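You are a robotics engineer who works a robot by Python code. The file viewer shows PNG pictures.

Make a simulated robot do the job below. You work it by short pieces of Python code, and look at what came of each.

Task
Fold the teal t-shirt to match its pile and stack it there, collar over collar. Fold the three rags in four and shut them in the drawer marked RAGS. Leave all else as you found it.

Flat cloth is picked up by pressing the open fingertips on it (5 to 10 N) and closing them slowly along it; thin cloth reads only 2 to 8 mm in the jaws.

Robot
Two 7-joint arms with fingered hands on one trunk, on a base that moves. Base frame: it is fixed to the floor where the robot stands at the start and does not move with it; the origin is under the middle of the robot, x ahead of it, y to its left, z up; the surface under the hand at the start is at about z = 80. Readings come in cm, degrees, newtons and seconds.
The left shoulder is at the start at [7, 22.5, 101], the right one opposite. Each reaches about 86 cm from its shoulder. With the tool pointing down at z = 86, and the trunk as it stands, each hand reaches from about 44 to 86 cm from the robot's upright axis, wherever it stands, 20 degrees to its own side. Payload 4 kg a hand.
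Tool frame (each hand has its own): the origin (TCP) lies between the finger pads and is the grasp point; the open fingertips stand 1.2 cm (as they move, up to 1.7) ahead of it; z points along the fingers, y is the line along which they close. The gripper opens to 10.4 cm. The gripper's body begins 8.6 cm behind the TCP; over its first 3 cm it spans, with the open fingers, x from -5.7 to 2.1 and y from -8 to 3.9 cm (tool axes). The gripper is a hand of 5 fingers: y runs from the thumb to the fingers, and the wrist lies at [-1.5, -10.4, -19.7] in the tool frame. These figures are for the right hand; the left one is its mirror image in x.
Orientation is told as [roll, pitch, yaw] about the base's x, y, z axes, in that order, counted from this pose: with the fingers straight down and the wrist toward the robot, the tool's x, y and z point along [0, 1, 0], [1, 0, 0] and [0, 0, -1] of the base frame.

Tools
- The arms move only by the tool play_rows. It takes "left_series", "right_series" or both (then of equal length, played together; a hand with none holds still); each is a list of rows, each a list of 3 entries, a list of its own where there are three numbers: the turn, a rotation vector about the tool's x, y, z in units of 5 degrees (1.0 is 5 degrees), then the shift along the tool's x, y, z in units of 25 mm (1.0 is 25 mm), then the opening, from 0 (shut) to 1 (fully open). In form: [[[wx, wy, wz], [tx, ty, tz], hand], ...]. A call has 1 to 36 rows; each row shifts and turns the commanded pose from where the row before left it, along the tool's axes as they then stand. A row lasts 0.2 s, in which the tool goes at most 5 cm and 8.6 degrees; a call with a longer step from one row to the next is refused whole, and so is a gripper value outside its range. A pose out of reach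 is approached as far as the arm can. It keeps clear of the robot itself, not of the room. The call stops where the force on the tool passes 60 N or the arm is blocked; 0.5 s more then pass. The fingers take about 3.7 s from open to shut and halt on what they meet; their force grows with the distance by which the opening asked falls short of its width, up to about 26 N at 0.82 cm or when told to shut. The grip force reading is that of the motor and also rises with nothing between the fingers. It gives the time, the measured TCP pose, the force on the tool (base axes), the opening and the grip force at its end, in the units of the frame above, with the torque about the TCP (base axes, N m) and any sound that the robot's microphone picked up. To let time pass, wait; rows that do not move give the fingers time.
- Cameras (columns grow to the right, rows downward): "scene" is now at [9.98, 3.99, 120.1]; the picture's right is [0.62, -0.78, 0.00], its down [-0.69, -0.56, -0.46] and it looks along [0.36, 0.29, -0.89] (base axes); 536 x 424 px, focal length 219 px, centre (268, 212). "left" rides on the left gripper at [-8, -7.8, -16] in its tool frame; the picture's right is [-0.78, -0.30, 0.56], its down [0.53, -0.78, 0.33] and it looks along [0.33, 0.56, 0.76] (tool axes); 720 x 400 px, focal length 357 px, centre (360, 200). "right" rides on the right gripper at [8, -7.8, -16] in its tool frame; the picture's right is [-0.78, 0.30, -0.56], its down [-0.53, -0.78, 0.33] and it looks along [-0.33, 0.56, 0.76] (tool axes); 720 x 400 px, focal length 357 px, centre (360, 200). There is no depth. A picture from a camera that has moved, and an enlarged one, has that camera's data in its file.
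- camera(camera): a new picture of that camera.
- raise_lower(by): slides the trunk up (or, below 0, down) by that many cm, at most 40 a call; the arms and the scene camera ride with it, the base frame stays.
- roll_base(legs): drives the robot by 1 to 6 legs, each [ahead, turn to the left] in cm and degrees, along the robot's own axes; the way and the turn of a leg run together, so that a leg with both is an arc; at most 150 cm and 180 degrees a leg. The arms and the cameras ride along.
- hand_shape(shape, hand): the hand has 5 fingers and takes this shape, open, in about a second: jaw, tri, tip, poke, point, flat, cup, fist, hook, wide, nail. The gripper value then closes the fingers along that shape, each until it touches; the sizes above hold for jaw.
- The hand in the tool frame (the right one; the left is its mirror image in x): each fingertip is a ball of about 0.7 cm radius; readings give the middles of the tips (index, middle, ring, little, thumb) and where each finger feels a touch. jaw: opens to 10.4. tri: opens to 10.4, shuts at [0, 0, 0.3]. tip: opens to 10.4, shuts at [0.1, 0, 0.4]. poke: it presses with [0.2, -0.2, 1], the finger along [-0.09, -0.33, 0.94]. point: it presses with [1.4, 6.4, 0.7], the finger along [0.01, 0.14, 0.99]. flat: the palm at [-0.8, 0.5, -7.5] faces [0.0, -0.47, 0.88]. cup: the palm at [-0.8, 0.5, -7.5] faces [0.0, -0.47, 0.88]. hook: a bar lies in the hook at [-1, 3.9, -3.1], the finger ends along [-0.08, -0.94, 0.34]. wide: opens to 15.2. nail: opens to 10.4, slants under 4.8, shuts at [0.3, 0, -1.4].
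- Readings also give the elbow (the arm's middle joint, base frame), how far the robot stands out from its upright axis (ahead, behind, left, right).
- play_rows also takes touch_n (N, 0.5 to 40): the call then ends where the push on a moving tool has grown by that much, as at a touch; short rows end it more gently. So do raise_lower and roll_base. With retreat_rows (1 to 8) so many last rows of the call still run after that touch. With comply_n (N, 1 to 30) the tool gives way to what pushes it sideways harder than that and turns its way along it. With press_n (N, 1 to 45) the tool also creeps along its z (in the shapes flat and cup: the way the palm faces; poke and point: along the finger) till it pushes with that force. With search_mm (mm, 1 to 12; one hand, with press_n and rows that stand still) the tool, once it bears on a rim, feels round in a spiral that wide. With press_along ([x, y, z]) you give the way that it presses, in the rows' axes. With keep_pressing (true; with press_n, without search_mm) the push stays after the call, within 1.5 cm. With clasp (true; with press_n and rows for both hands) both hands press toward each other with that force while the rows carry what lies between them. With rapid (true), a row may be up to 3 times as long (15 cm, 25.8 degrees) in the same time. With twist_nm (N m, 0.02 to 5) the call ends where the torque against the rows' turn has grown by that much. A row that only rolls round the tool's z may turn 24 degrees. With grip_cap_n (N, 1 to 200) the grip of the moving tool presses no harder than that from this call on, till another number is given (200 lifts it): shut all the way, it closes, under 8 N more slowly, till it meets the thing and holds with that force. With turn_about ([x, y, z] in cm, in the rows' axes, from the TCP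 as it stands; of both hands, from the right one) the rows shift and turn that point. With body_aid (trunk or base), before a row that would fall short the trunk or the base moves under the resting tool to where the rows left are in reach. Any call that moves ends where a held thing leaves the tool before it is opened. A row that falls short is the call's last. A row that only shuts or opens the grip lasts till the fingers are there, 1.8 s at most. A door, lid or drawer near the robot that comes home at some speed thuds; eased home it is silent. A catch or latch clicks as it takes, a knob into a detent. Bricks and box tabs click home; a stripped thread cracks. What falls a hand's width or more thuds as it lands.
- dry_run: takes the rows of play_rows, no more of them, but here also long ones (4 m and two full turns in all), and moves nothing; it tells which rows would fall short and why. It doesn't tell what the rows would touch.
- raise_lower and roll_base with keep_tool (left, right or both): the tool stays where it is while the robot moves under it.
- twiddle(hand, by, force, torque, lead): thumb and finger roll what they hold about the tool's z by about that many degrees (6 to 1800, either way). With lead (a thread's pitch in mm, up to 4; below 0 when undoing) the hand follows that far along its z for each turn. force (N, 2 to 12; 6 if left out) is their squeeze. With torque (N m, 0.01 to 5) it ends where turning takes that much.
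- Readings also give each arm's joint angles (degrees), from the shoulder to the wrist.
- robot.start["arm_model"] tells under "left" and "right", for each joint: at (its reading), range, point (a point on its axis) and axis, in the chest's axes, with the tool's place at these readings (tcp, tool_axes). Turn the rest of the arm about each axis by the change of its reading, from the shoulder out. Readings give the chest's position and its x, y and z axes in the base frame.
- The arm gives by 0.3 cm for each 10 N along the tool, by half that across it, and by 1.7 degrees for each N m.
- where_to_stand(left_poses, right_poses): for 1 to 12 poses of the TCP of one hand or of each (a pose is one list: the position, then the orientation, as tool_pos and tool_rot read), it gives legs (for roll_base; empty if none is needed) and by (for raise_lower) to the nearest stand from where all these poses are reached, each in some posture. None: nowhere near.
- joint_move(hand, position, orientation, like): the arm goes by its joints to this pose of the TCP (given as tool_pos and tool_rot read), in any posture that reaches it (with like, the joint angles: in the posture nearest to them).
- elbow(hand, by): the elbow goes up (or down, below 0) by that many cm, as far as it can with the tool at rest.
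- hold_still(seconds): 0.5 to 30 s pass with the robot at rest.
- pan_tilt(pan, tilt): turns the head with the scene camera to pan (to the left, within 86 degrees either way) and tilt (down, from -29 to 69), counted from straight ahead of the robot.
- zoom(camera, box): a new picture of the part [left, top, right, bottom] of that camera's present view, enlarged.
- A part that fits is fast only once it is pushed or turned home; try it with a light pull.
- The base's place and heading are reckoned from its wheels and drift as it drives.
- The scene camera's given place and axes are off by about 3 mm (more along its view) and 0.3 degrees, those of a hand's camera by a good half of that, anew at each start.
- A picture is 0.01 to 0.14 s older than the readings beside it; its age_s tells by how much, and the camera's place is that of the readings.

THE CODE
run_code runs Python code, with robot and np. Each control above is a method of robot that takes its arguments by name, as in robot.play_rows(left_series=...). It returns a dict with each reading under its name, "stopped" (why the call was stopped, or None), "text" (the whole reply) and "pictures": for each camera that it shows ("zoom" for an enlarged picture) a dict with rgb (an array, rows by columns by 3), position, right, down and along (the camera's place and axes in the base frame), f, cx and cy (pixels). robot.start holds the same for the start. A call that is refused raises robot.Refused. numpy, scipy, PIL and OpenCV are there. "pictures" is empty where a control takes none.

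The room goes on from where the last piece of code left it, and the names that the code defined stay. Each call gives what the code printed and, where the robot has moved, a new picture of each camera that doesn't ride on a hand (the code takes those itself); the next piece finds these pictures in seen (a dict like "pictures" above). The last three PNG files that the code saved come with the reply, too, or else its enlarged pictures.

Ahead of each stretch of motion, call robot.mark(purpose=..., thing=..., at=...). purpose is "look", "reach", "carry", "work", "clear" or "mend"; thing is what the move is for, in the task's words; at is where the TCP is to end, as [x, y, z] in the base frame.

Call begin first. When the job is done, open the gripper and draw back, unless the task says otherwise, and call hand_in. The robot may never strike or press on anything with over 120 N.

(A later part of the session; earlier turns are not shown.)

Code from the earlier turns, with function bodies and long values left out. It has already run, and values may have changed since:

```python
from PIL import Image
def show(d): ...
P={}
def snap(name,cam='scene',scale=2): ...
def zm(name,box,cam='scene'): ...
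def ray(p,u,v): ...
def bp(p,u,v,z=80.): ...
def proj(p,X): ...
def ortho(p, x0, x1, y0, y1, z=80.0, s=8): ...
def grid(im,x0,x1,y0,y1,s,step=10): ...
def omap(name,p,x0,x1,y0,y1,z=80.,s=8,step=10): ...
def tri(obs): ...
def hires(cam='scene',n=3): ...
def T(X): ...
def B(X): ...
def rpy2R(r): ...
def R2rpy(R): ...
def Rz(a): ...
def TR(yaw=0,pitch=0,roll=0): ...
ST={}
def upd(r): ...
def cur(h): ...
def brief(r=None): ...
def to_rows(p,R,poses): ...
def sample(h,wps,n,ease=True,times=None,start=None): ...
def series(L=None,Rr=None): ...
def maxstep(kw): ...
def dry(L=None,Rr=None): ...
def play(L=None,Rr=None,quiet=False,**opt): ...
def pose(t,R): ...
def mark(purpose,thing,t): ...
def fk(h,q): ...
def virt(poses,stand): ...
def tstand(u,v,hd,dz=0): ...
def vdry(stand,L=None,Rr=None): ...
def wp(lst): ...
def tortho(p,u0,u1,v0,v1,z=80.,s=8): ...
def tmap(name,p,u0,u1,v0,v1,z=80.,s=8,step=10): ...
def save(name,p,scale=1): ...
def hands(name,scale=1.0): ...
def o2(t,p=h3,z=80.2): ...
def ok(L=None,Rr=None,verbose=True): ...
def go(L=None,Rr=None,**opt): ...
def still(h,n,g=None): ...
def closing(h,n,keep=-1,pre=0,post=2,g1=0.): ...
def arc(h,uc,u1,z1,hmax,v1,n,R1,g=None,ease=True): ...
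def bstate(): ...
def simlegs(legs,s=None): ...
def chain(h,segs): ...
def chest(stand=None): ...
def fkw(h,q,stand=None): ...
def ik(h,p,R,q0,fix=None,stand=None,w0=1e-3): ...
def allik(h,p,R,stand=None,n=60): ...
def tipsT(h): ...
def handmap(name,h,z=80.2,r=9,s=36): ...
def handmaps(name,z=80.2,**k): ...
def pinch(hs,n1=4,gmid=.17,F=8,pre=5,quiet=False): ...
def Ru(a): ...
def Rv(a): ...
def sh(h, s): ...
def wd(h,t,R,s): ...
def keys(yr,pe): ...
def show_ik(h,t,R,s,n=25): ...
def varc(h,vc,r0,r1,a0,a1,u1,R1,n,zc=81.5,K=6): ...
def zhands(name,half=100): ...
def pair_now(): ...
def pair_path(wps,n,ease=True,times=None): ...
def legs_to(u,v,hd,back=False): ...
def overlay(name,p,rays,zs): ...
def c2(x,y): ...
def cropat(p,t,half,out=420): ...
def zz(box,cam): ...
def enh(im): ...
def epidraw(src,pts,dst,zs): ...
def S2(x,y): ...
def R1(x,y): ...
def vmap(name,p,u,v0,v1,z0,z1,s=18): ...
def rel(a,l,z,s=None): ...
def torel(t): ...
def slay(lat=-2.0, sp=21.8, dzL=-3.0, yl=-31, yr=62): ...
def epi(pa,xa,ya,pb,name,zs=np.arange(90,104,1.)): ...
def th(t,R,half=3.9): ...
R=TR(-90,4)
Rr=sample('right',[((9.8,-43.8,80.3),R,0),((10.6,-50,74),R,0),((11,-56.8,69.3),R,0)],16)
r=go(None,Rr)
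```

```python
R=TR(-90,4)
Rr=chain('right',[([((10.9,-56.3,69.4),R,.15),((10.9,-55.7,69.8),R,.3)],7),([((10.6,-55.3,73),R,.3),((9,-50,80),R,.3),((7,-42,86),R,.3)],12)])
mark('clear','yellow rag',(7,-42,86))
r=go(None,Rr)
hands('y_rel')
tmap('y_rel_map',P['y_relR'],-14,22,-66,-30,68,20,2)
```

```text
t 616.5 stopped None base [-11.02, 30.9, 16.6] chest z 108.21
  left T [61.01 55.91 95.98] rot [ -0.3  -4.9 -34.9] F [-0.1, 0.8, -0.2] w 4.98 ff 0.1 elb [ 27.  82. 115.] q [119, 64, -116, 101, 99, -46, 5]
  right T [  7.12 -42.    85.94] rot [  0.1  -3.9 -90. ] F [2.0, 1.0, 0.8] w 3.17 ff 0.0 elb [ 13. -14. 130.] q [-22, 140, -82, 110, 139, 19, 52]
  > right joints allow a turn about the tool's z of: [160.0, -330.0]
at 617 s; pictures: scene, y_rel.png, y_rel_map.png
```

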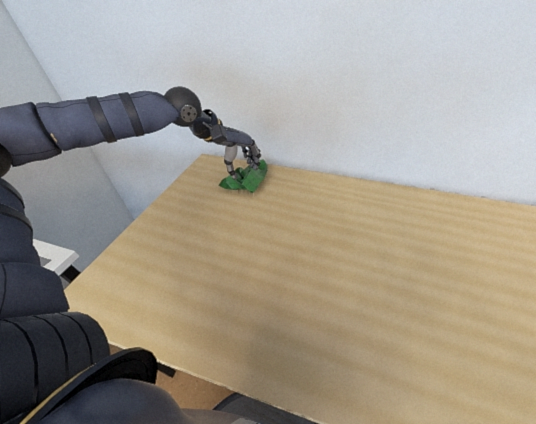

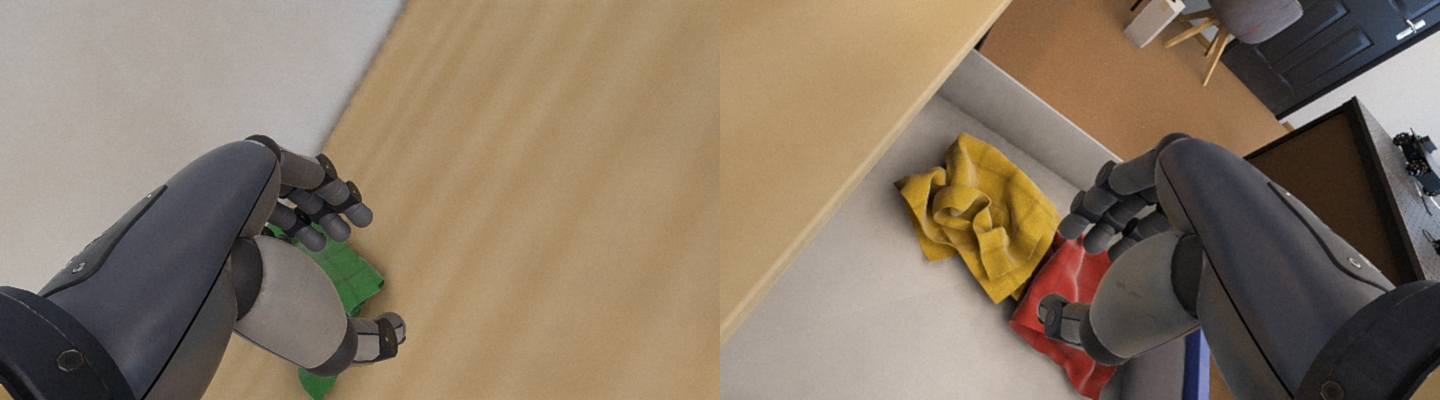

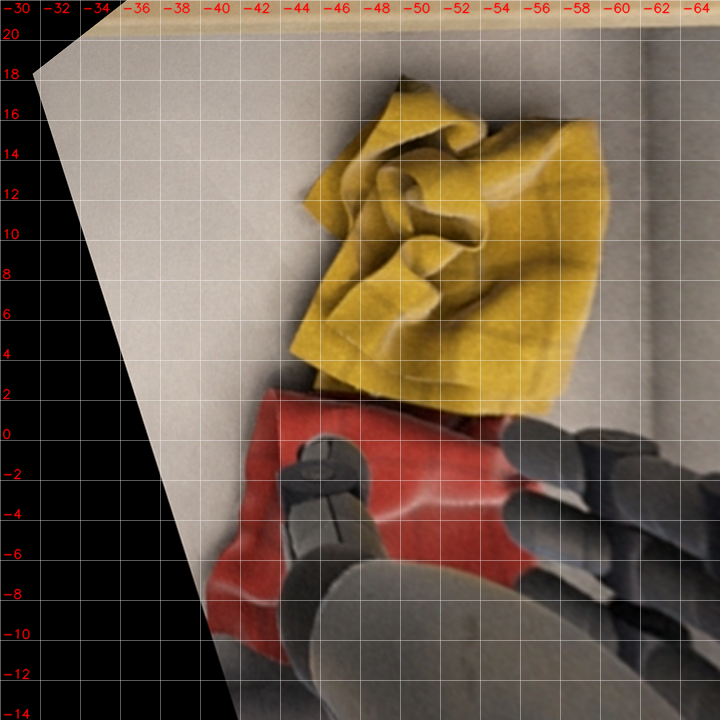

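```python
zm('y_rel_z',[160,120,370,320],'right')
P['y_relz']=robot.zoom(camera='right',box=[160,120,370,320])['pictures']['zoom']
tmap('y_rel_map2',P['y_relz'],-2,21,-63,-40,68.5,34,2)
```

```text
at 617 s; pictures: y_rel_z.png, y_rel_map2.png
```

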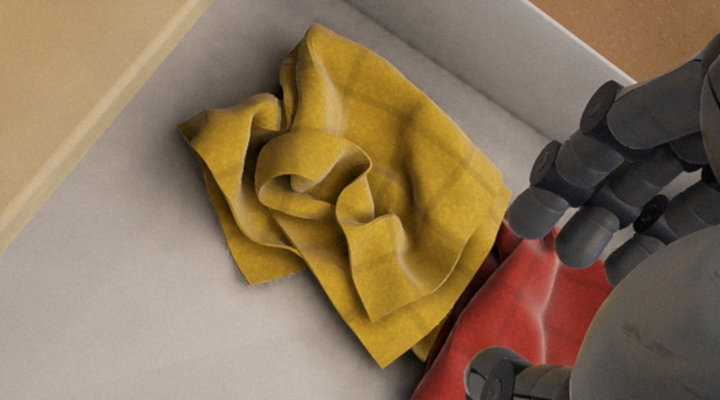

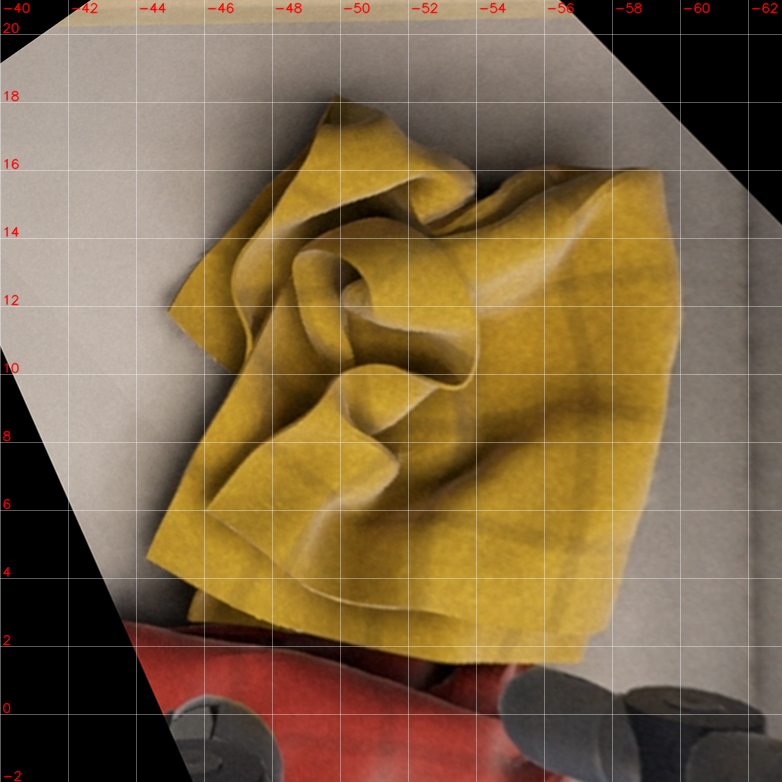

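```python
zm('y_a',[165,160,285,280],'right')
zm('y_b',[225,200,345,320],'right')
```

```text
at 617 s; pictures: y_a.png, y_b.png
```

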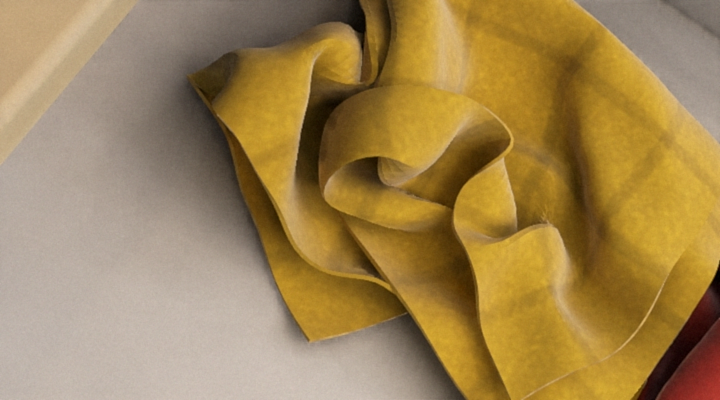

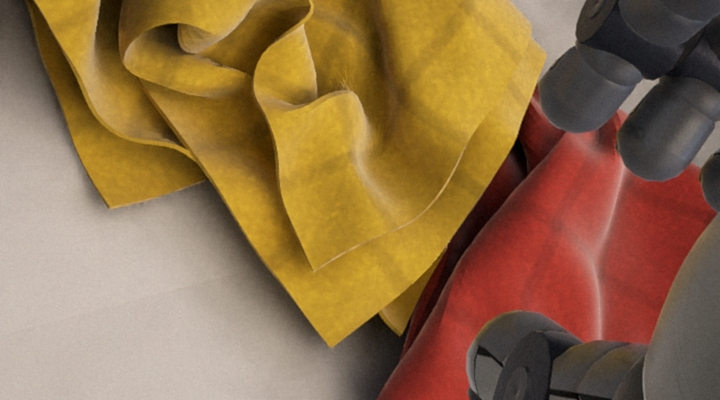

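```python
print(list(P.keys())[-40:])
import os,glob
fs=sorted(glob.glob('*.png'),key=os.path.getmtime)[-30:]
print(fs, os.getcwd())
```

```text
['y18', 'y18L', 'y18R', 'y19', 'y19L', 'y19R', 'y20', 'y20L', 'y20R', 'y21', 'y21L', 'y21R', 'y22L', 'y22R', 'y23', 'y23L', 'y23R', 'y24L', 'y24R', 'y25L', 'y25R', 'y26L', 'y26R', 'y27L', 'y27R', 'y28L', 'y28R', 'y29L', 'y29R', 'y_holdL', 'y_holdR', 'y_hold_z', 'y_laidL', 'y_laidR', 'y_relL', 'y_relR', 'y_rel_z', 'y_relz', 'y_a', 'y_b']
['y16.png', 'y17.png', 'y18.png', 'y19.png', 's1.png', 'y20.png', 'y21.png', 'y22.png', 'y23.png', 'y24.png', 'y25.png', 'y26.png', 'h3.png', 'y27.png', 'y28.png', 'y29.png', 'h1.png', 'z1.png', 'h2.png', 'm1.png', 'y_hold.png', 'y_hold_z.png', 'y_laid.png', 'y_laid_map.png', 'y_rel.png', 'y_rel_map.png', 'y_rel_z.png', 'y_rel_map2.png', 'y_a.png', 'y_b.png'] /workdir/runs/start0
at 617 s; pictures: none, as the robot has not moved
```

```python
ks=['y20','y21','y23']
ims=[Image.fromarray(P[k]['rgb']).resize((536,424)) for k in ks]
W=Image.new('RGB',(536*3,424))
for i,im in enumerate(ims): W.paste(im,(536*i,0))
W.save('cmp1.png')
W=Image.new('RGB',(720*2,400*3))
for i,k in enumerate(['y24R','y25R','y26R','y27R','y28R','y29R']): W.paste(Image.fromarray(P[k]['rgb']),(720*(i%2),400*(i//2)))
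W.save('cmp2.png')
Image.open('z1.png').save('cmp3.png')
```

```text
at 617 s; pictures: cmp1.png, cmp2.png, cmp3.png
```

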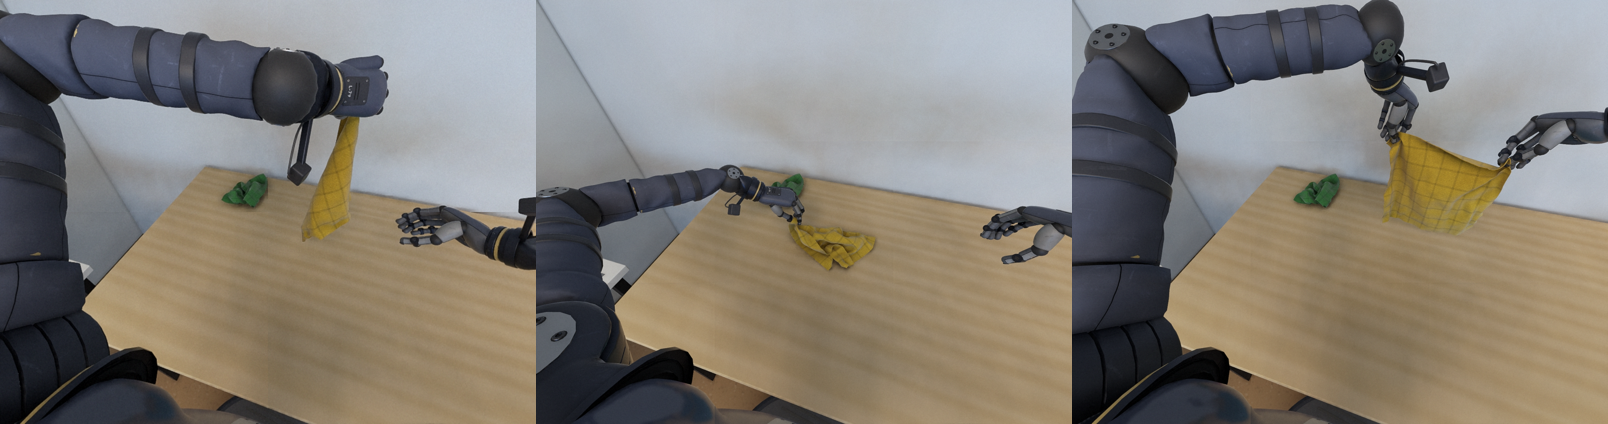

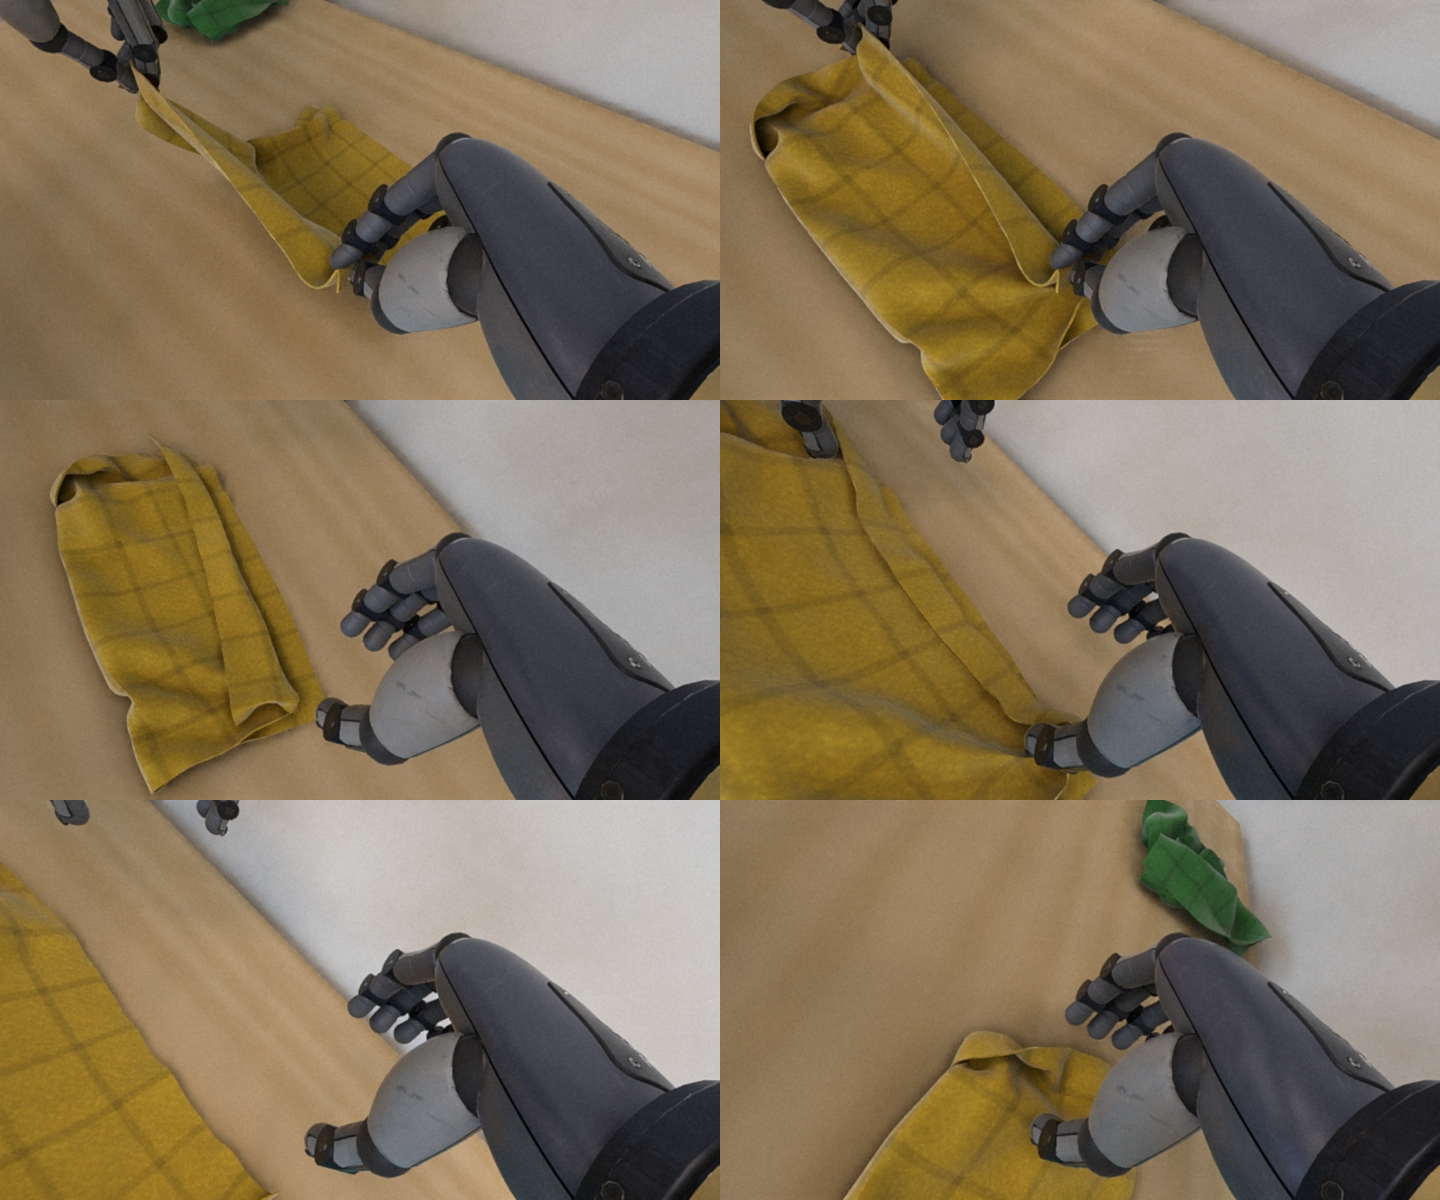

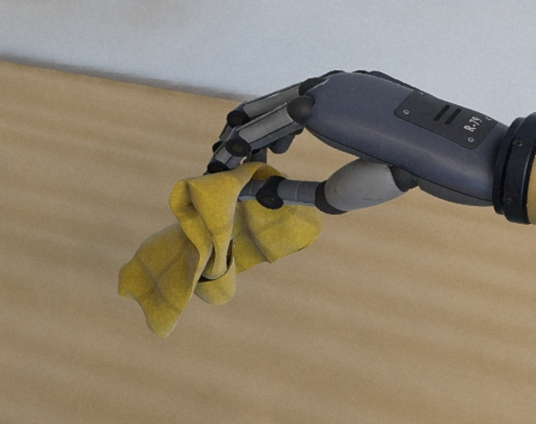

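View /workdir/runs/start0/m1.png

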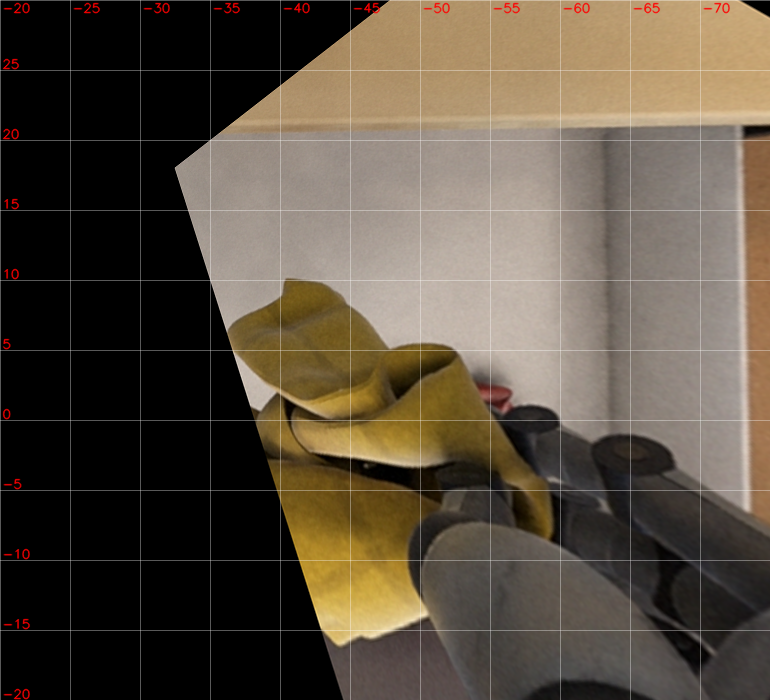

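View /workdir/runs/start0/h1.png

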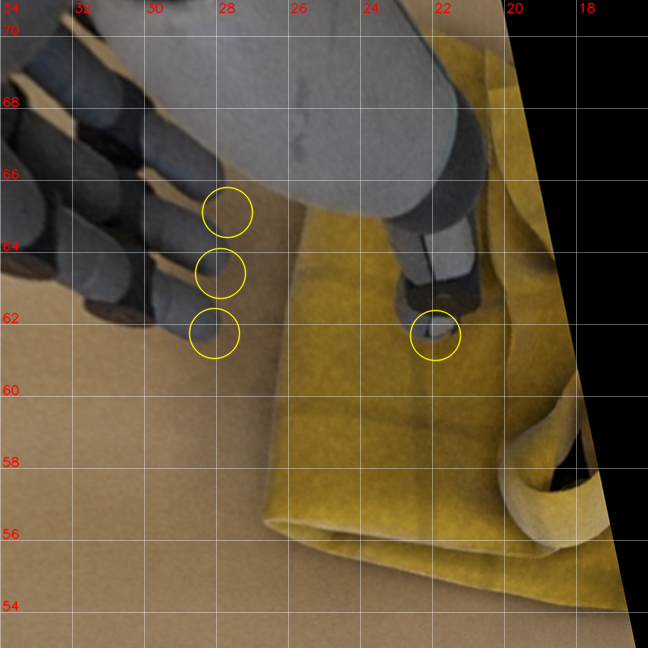

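View /workdir/runs/start0/s1.png

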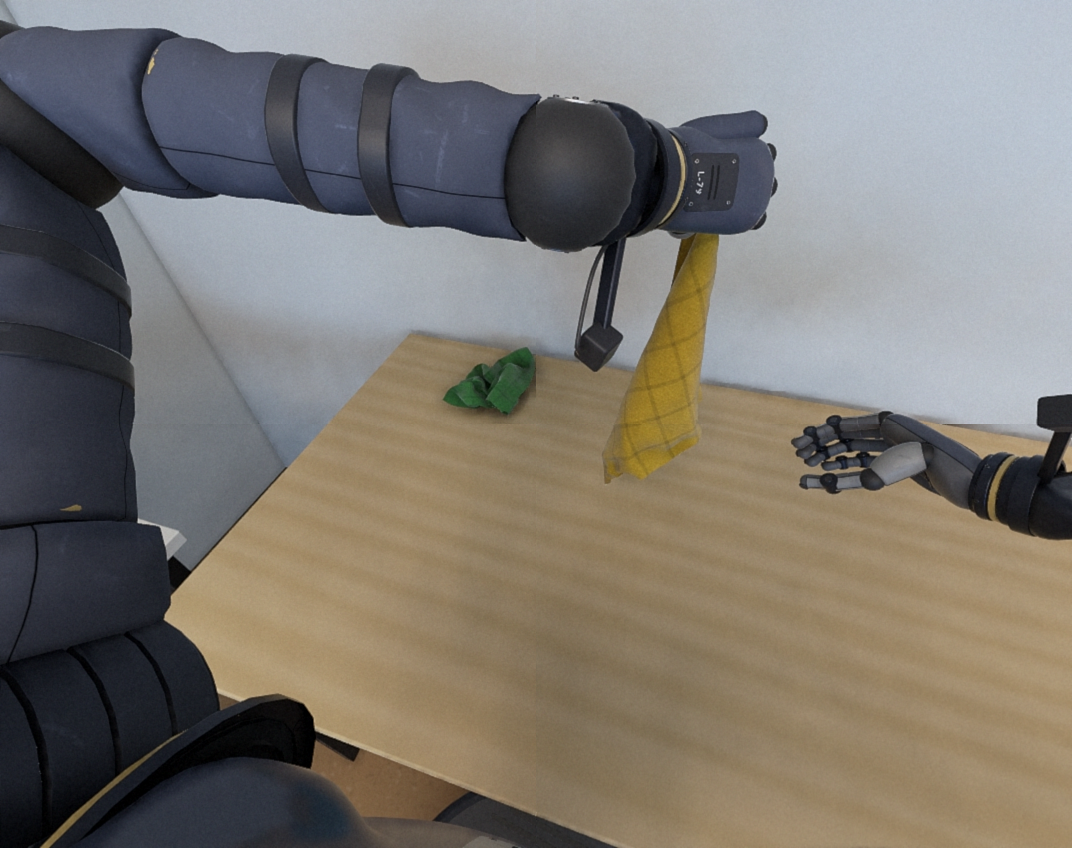

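```python
print([k for k in P.keys() if 'g' in k.lower()])
print([f for f in sorted(glob.glob('*.png'),key=os.path.getmtime) if f.startswith('g')])
zm('g_now',[205,145,285,205],'scene')
zm('g_nowL',[240,200,440,400],'left')
```

```text
['z_rags', 'gz']
[]
at 617 s; pictures: g_now.png, g_nowL.png
```

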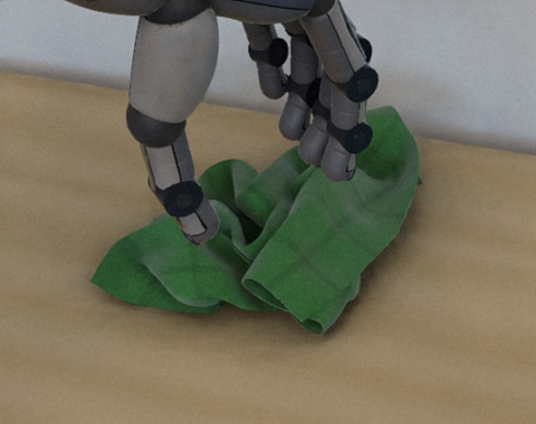

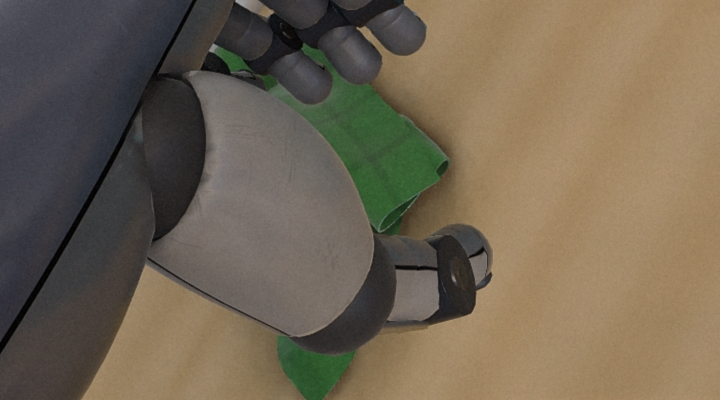

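```python
a=tmap(None or 'tmp',P['gz'],64,94,52,80,80.5,24,2)
b=tmap('tmp',P['g_now'],64,94,52,80,80.5,24,2)
Image.fromarray(np.hstack([a,b])).save('g_maps.png')
Image.fromarray(P['gz']['rgb']).save('gz.png')
print(T(P['gz']['position']),T(P['g_now']['position']))
for k,(x,y) in [('g_now',(90,281)),('g_nowL',(312,400))]:
    print(k,T(bp(P[k],x,y,80.3)))
print(T(tri([(P['g_now'],90,281),(P['g_nowL'],313,402)])[0]) if isinstance(tri([(P['g_now'],90,281),(P['g_nowL'],313,402)]),tuple) else T(tri([(P['g_now'],90,281),(P['g_nowL'],313,402)])))
```

```text
[ 10.23  41.67 147.68] [ 13.62  34.62 129.77]
g_now [71.02 71.62 80.3 ]
g_nowL [70.73 71.23 80.3 ]
[69.93 70.83 81.25]
at 617 s; pictures: tmp.png, g_maps.png, gz.png
```

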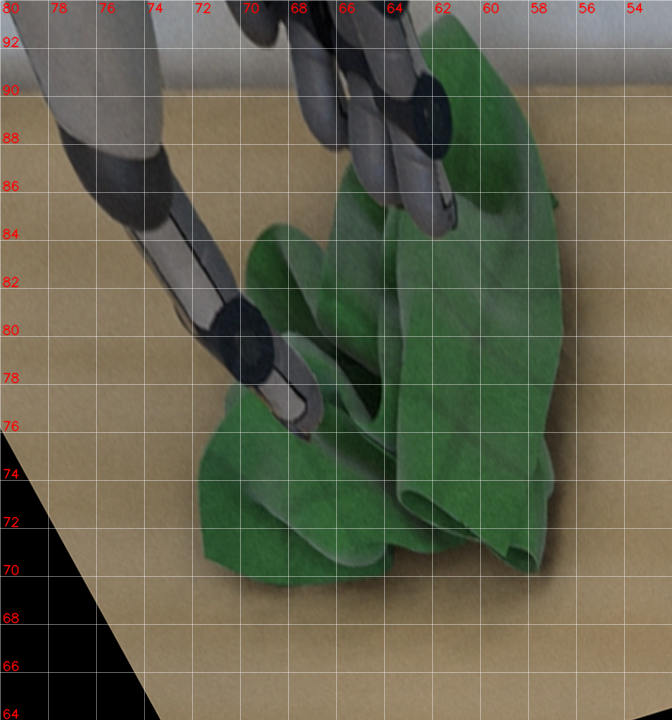

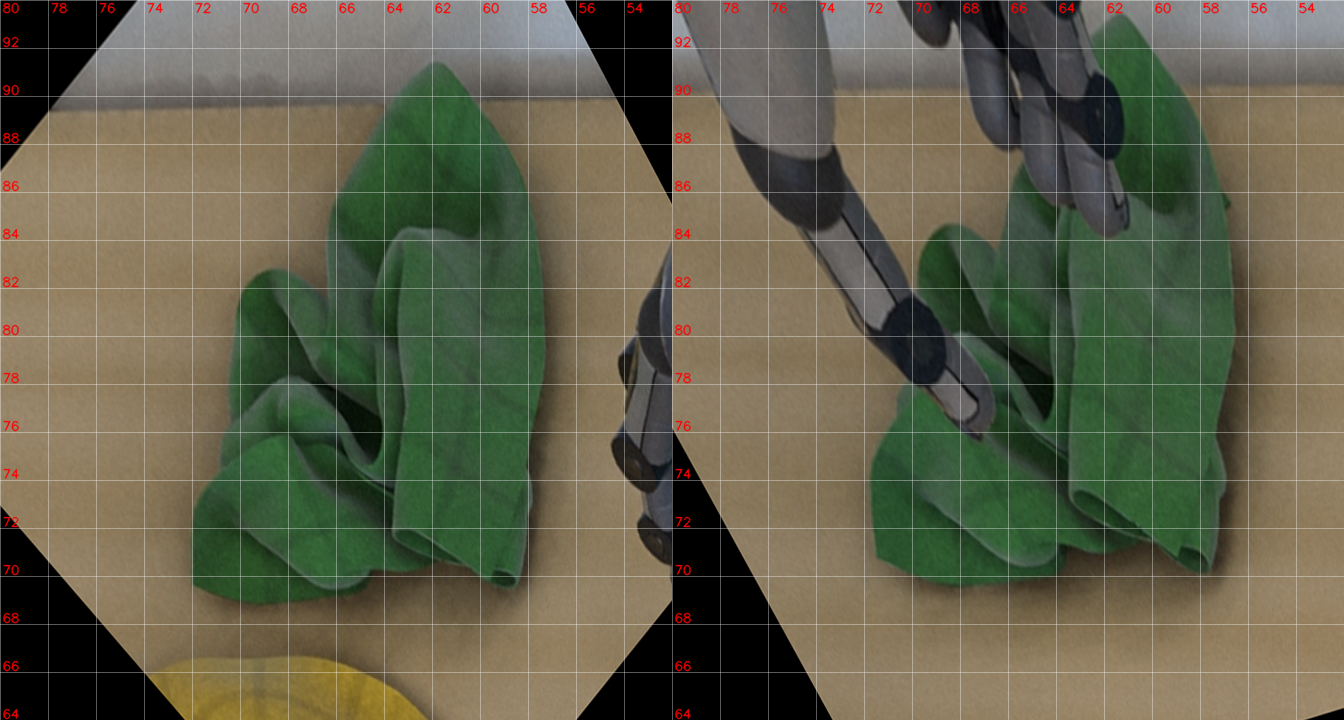

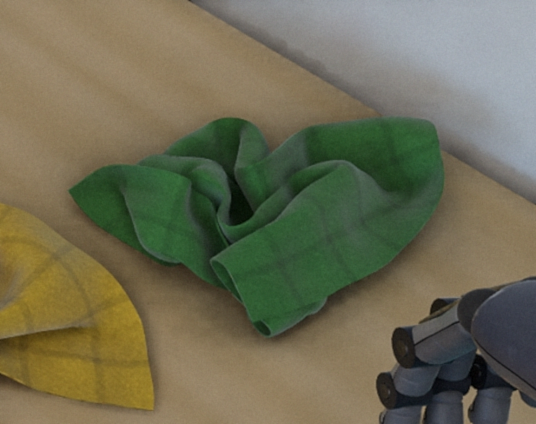

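```python
print({k:v for k,v in ST.items() if 'out' in k or 'stand' in k})
for t,R in [((45,20,98),TR(20,10)),((40,0,98),TR(0,10)),((30,-20,98),TR(-40,5))]:
    sols=allik('right',B(t),R,None,30); print(t)
    for q in sols: print('   ',q.round(0),T(fkw('right',q,None)[2][3]).round(0))
```

```text
{'stands out': [65.0, 27.0, 59.0, 80.0], 'left hand out of reach, approached as far as the arm can': 'row 13 (row 13: joint 1, 2 at its end (1 is at the shoulder); short by 2.0 cm and 0.0 degrees)', "left joints allow a turn about the tool's z of": [160.0, -170.0], "right joints allow a turn about the tool's z of": [160.0, -330.0]}
(45, 20, 98)
    [  51.   20.  -27.  135.   41. -115.   34.] [30. -3. 90.]
    [ 64.  37. -44. 135.  53. -99.  50.] [ 29. -11.  98.]
    [ 82.  47. -64. 135.  59. -84.  59.] [ 28. -15. 106.]
    [112.  50. -97. 135.  64. -66.  70.] [ 25. -16. 117.]
    [ 127.   47. -113.  135.   65.  -56.   75.] [ 23. -15. 122.]
    [ -47.  135.   61.  135. -115.   52. -103.] [ 22. -14. 124.]
    [-29. 147.  39. 135.  62. -34.  91.] [ 19.  -9. 132.]
(40, 0, 98)
    [  31.   43.    9.  142.   54. -115.   30.] [ 18. -14.  89.]
    [ 42.  88. -22. 142.  69. -73.  52.] [  6. -23. 108.]
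    [  55.   88.  -35.  142. -111.   72. -128.] [  6. -23. 108.]
    [  87.   89.  -67.  142. -111.   71. -128.] [  5. -23. 109.]
    [ 98.  89. -79. 142.  69. -71.  52.] [  5. -23. 109.]
    [-66.  91.  85. 142.  69. -71.  53.] [  5. -23. 109.]
    [ -21.   91.   40.  142. -111.   70. -127.] [  5. -23. 110.]
    [-10.  92.  29. 142.  69. -69.  53.] [  5. -23. 110.]
    [ 12.  99.   4. 142.  70. -62.  56.] [  4. -23. 114.]
    [ 10. 123.  -6. 142.  69. -38.  68.] [  2. -18. 126.]
    [   6.  142.  -11.  142. -122.   19.  -94.] [  3. -11. 134.]
    [  5. 147. -12. 142.  50. -15.  96.] [  4.  -9. 136.]
    [ 166.  -15.  147.  142.  -70.  -42. -125.] [ 16.  16. 139.]
    [166. -15. 147. 142. 110.  42.  55.] [ 16.  16. 139.]
(30, -20, 98)
    [ -19.   61.   61.  135.   57. -109.   40.] [ -0. -20.  94.]
    [ -37.   64.   73.  135.   62. -101.   45.] [ -4. -20.  98.]
    [ -43.   65.   77.  135. -117.   98. -134.] [ -5. -20.  99.]
    [ -66.   66.   93.  135. -113.   89. -129.] [ -8. -20. 104.]
    [  83.   -6.   65.  135.  -57. -109.  -79.] [ 39.   8. 105.]
    [ 88.  -8.  69. 135. 120. 104.  98.] [ 39.   9. 108.]
    [  89.  116.  -70.  135. -110.   79. -125.] [-10. -20. 109.]
    [ 58. 126. -52. 135.  74. -60.  61.] [-11. -17. 119.]
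    [  56.  126.  -51.  135. -105.   59. -118.] [-11. -16. 120.]
    [ 45. 133. -47. 135.  76. -49.  65.] [-10. -14. 124.]
    [  41.  135.  -46.  135. -103.   46. -114.] [-10. -13. 126.]
    [ 138.  -11.  104.  135.  -75.  -55. -101.] [ 28.  12. 132.]
    [  27.  146.  -45.  135. -102.   29. -108.] [ -7.  -9. 133.]
    [140. -11. 105. 135. 104.  54.  78.] [ 28.  12. 133.]
    [ 26. 147. -45. 135.  78. -28.  72.] [ -6.  -9. 133.]
    [ 170.    3.  124.  135.  -76.  -19. -116.] [ 12.   5. 140.]
at 617 s; pictures: none, as the robot has not moved
```

```python
q0=np.array(ST['right_joint angles'])
def jpath(h,q0,q1,stand=None,n=11):
    out=[]
    for f in np.linspace(0,1,n):
        p,R,pts=fkw(h,q0+(q1-q0)*f,stand); out.append(np.r_[T(p),T(pts[3]),T(pts[5])])
    return np.array(out)
for t,R,like in [((52,22,97),TR(25,10),[100,45,-85,115,60,-70,60]),((48,10,97),TR(0,10),[90,50,-75,125,60,-70,60])]:
    q1,e=ik('right',B(t),R,np.array(like,float)); print(q1.round(0),e)
    print(jpath('right',q0,q1).round(0))
```

```text
[ 97.  44. -86. 120.  63. -64.  54.] 3.197429832670891e-05
[[  7. -42.  86.  13. -14. 130.   6. -30. 105.]
 [  8. -35.  78.   7. -17. 128.   5. -29.  99.]
 [ 12. -27.  71.   3. -20. 123.   7. -26.  93.]
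 [ 18. -18.  68.   1. -22. 118.  11. -23.  89.]
 [ 24. -10.  67.   1. -23. 112.  18. -19.  86.]
 [ 31.  -2.  69.   4. -23. 108.  25. -15.  86.]
 [ 36.   4.  72.   8. -23. 104.  31.  -9.  89.]
 [ 41.  10.  76.  13. -22. 103.  37.  -4.  94.]
 [ 46.  14.  82.  19. -20. 104.  40.   2. 100.]
 [ 49.  18.  89.  25. -17. 107.  42.   9. 108.]
 [ 52.  22.  97.  29. -14. 111.  40.  15. 115.]]
[ 91.  60. -77. 133.  56. -82.  68.] 6.502268819153016e-05
[[  7. -42.  86.  13. -14. 130.   6. -30. 105.]
 [  8. -34.  78.   8. -17. 128.   5. -28. 100.]
 [ 11. -26.  73.   4. -19. 125.   8. -26.  95.]
 [ 16. -17.  70.   1. -21. 121.  12. -23.  91.]
 [ 21. -10.  70.   0. -22. 116.  17. -19.  90.]
 [ 26.  -4.  71.   1. -23. 111.  23. -15.  90.]
 [ 30.   1.  74.   4. -23. 108.  28. -11.  93.]
 [ 35.   4.  77.   8. -23. 105.  32.  -6.  97.]
 [ 40.   6.  82.  13. -23. 105.  35.  -1. 103.]
 [ 45.   8.  89.  17. -21. 106.  36.   4. 109.]
 [ 48.  10.  97.  22. -19. 109.  34.   8. 115.]]
at 617 s; pictures: none, as the robot has not moved
```

```python
mark('reach','green rag',(70.8,68.6,88))
r=robot.raise_lower(by=7); upd(r)
L=sample('left',[((68,66,95),TR(-20,3),.46),((70.8,68.6,88),TR(-15,2),.44)],12)
Rr=sample('right',[((10,-40,98),TR(-85,4),.34),((16,-35,101),TR(-70,5),.4)],12)
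r=go(L,Rr)
hands('g1')
zm('g1z',[200,130,520,400],'left')
```

```text
NOT OK ['right hand would fall short: row 5, 6, 7, 8, 9, 10, 11 (row 5: joint 2, 5 at its end (1 is at the shoulder); short by 0.5 cm and 0.0 degrees; another posture of the arm reaches the last pose; with body_aid the robot looks for a place from which the rows are in reach)']
Traceback (most recent call last):
  File "code220", line 5, in <module>
    r=go(L,Rr)
  File "code13", line 9, in go
    if not ok(L,Rr): raise RuntimeError('dry run failed')
                     ^^^^^^^^^^^^^^^^^^^^^^^^^^^^^^^^^^^^
RuntimeError: dry run failed
at 618 s; pictures: scene
```

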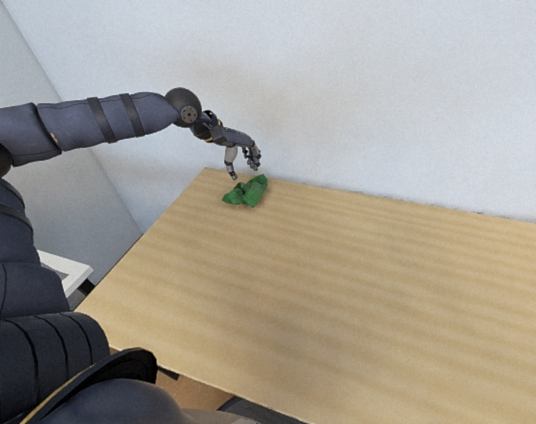

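```python
brief()
t=(50,22,100);R=TR(25,10)
q1,e=ik('right',B(t),R,np.array([97,44,-86,120,63,-64,54.])); print(q1.round(0),e)
ps=pose(t,R)
mark('reach','green rag',t)
try:
    r=robot.joint_move(hand='right',position=ps[:3],orientation=ps[3:],like=q1.round(0).tolist()); brief(r)
except robot.Refused as ex: print('refused',ex)
```

```text
t 617.9 stopped None base [-11.02, 30.9, 16.6] chest z 115.28
  left T [ 61.04  55.9  102.92] rot [ -0.3  -4.9 -34.9] F [1.4, 0.4, -1.3] w 4.98 ff 0.1 elb [ 27.  82. 122.] q [119, 64, -116, 101, 99, -46, 5]
  right T [  7.12 -41.98  92.92] rot [  0.1  -3.9 -89.9] F [0.7, 0.0, -0.9] w 3.17 ff 0.1 elb [ 13. -14. 137.] q [-22, 140, -82, 110, 139, 19, 52]
[ 93.  46. -88. 126.  55. -63.  59.] 5.999157496364097e-05
t 622.4 stopped None base [-11.02, 30.9, 16.6] chest z 115.03
  left T [ 61.03  55.98 102.95] rot [ -0.3  -4.9 -34.9] F [-0.5, 0.9, 0.0] w 4.98 ff 0.1 elb [ 27.  82. 122.] q [119, 64, -116, 101, 99, -47, 5]
  right T [50.01 22.03 99.96] rot [-0.1 -9.8 25.1] F [-0.7, 1.4, -0.2] w 3.18 ff 0.0 elb [ 28. -15. 116.] q [91, 46, -86, 125, 55, -65, 58]
at 622 s; pictures: scene
```

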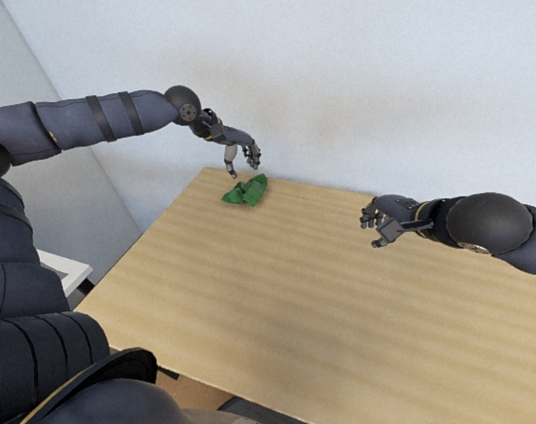

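```python
mark('reach','green rag',(70.8,68.6,88))
L=sample('left',[((68,66,95),TR(-20,3),.46),((70.8,68.6,88),TR(-15,2),.44)],12)
r=go(L,None)
hands('g1')
zm('g1z',[200,130,520,400],'left')
handmap('g1m','left',80.5,r=12,s=28)
```

```text
t 625.2 stopped None base [-11.02, 30.9, 16.6] chest z 115.25
  left T [70.81 68.55 88.  ] rot [  0.   -2.1 -15. ] F [-0.4, 1.4, -0.2] w 4.63 ff 0.0 elb [ 32.  79. 117.] q [99, 56, -120, 71, 101, -31, 2]
  right T [50.02 22.03 99.95] rot [ 0.1 -9.9 25. ] F [0.5, 0.9, -0.2] w 3.18 ff 0.0 elb [ 28. -15. 116.] q [90, 46, -86, 125, 55, -65, 58]
  > left joints allow a turn about the tool's z of: [50.0, 0.0]
at 625 s; pictures: scene, g1.png, g1z.png, g1m.png
```

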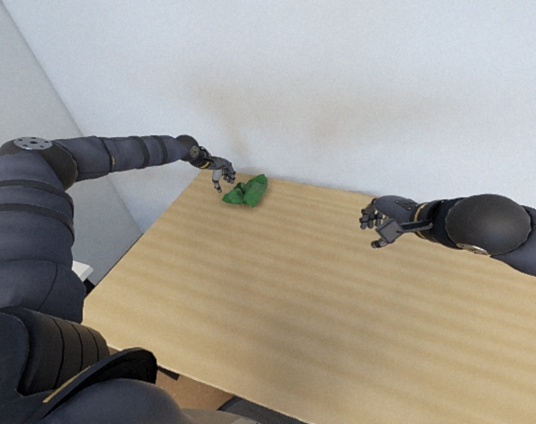

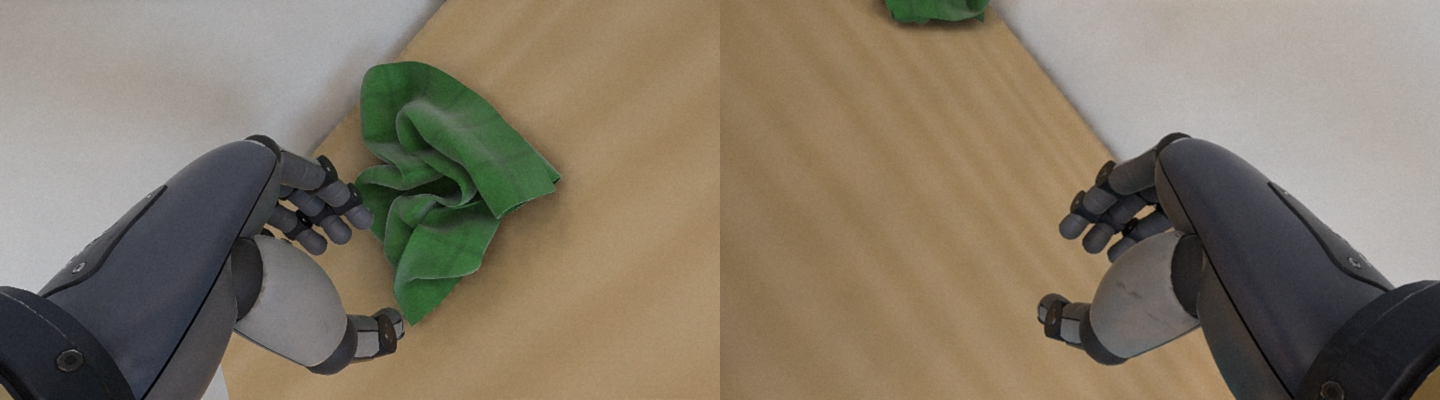

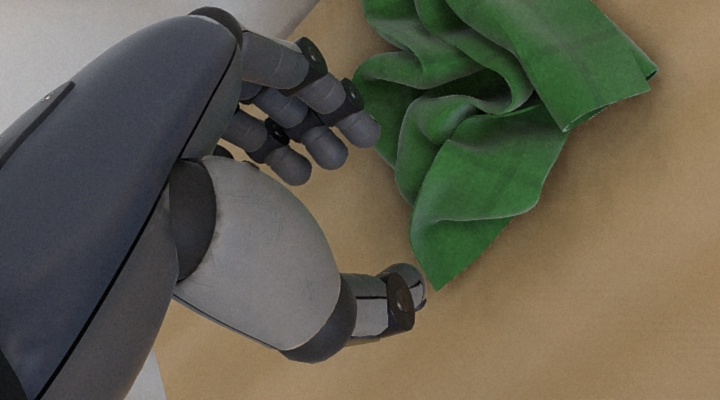

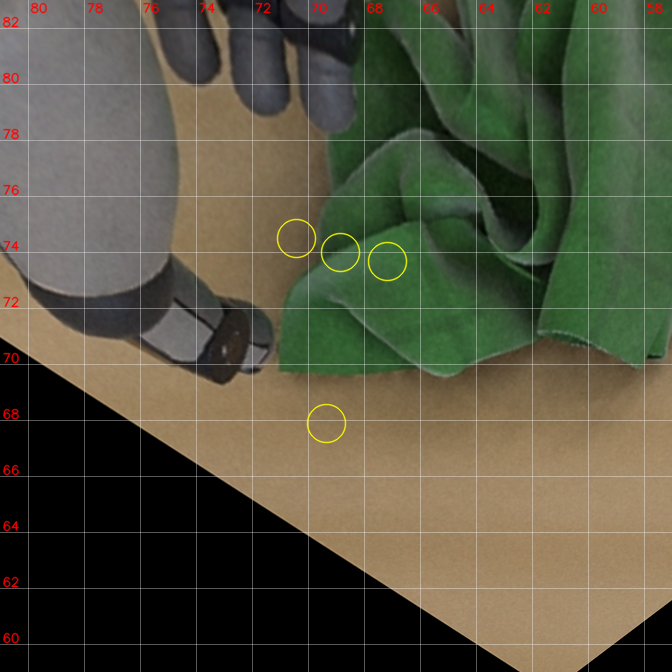

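```python
zm('g1s',[215,168,275,216],'scene')
zm('g1a',[370,190,550,330],'left')
zm('g1b',[470,140,590,230],'left')
```

```text
at 625 s; pictures: g1s.png, g1a.png, g1b.png
```

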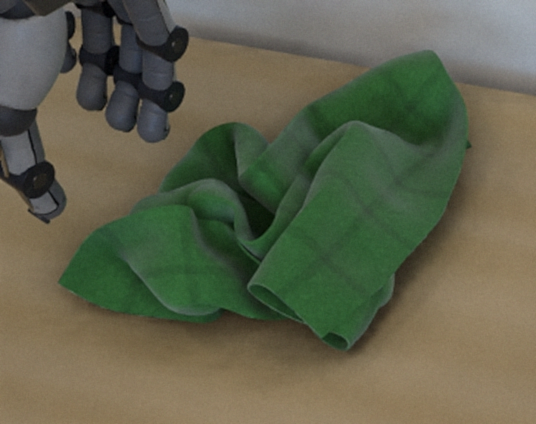

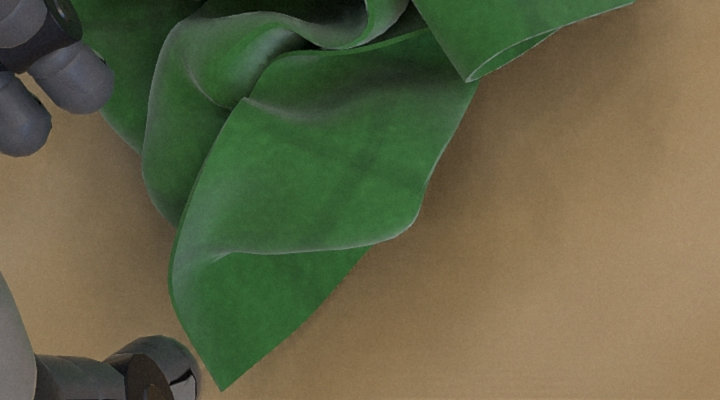

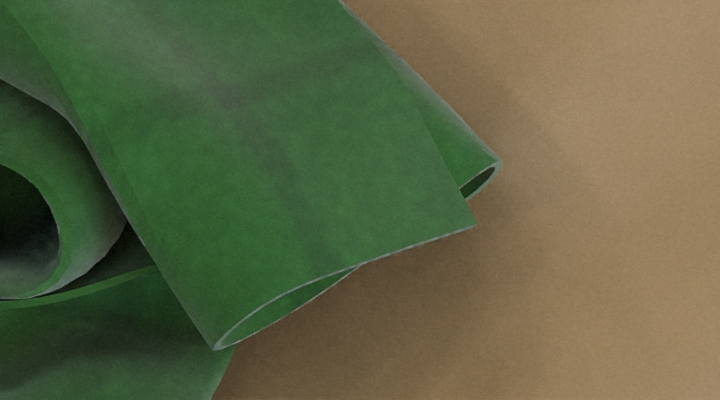

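```python
def tt(obs):
    r=tri(obs); 
    return (T(r[0]),r[1]) if isinstance(r,tuple) else T(r)
print('E',tt([(P['g1s'],58,281),(P['g1a'],222,391)]))
print('H',tt([(P['g1s'],322,337),(P['g1b'],475,226)]))
print('band left fold',tt([(P['g1s'],248,288),(P['g1b'],214,349)]))
print('band right fold',tt([(P['g1s'],346,349),(P['g1b'],498,164)]))
print('ridge start',tt([(P['g1s'],122,255),(P['g1a'],218,257)]))
print('ridge hem',tt([(P['g1s'],190,314),(P['g1a'],412,226)]))
print('far fold',tt([(P['g1s'],192,209),(P['g1a'],246,98)]))
```

```text
E (array([69.15, 70.49, 82.03]), [array([-0.5, -0.1]), array([ 0.4, -0.7])])
H (array([69.33, 58.41, 81.81]), [array([-0.8,  0.3]), array([-0.4, -2.5])])
band left fold (array([70.01, 61.92, 83.08]), [array([-0.7,  0.2]), array([-0.1, -2.1])])
band right fold (array([69.96, 57.48, 80.94]), [array([ 2. , -1.9]), array([1.2, 8.4])])
ridge start (array([71.64, 68.68, 81.93]), [array([-1.8,  0.2]), array([ 0.9, -3.1])])
ridge hem (array([69.4 , 64.75, 81.3 ]), [array([-5.9,  1.8]), array([  1.7, -11.8])])
far fold (array([72.51, 65.37, 84.63]), [array([-0.6,  0.2]), array([ 0. , -1.2])])
at 625 s; pictures: none, as the robot has not moved
```

```python
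def on_curve(pA,xyA,pB,poly):
    # point seen at xyA in pA lying on polyline poly in pB
    best=None
    poly=np.array(poly,float)
    for i in range(len(poly)-1):
        for f in np.linspace(0,1,40):
            q=poly[i]*(1-f)+poly[i+1]*f
            X,e=tri([(pA,*xyA),(pB,*q)]); er=np.abs(e[0]).sum()+np.abs(e[1]).sum()
            if best is None or er<best[0]: best=(er,T(X).round(2),q.round(0))
    return best
lefthem=[(58,281),(76,257),(95,231),(120,219),(150,209),(175,205),(192,209)]
for xy in [(195,338),(168,285),(177,228),(205,160)]: print('left',on_curve(P['g1a'],xy,P['g1s'],lefthem))
nearhem=[(58,281),(80,297),(110,310),(150,317),(190,322),(215,321)]
for xy in [(262,358),(305,322),(340,283),(370,248)]: print('near',on_curve(P['g1a'],xy,P['g1s'],nearhem))
```

```text
left (np.float64(0.30000000000000004), array([70.33, 70.22, 82.37]), array([ 74., 259.]))
left (np.float64(0.5), array([71.49, 69.85, 82.89]), array([ 92., 236.]))
left (np.float64(0.5), array([71.89, 68.62, 83.77]), array([119., 220.]))
left (np.float64(0.30000000000000004), array([72.13, 66.97, 84.59]), array([154., 208.]))
near (np.float64(0.5), array([69.48, 69.6 , 80.99]), array([ 83., 298.]))
near (np.float64(0.4), array([69.58, 68.38, 80.53]), array([111., 310.]))
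near (np.float64(0.8), array([69.71, 67.16, 80.47]), array([138., 315.]))
near (np.float64(0.5), array([69.87, 66.09, 80.39]), array([162., 319.]))
at 625 s; pictures: none, as the robot has not moved
```

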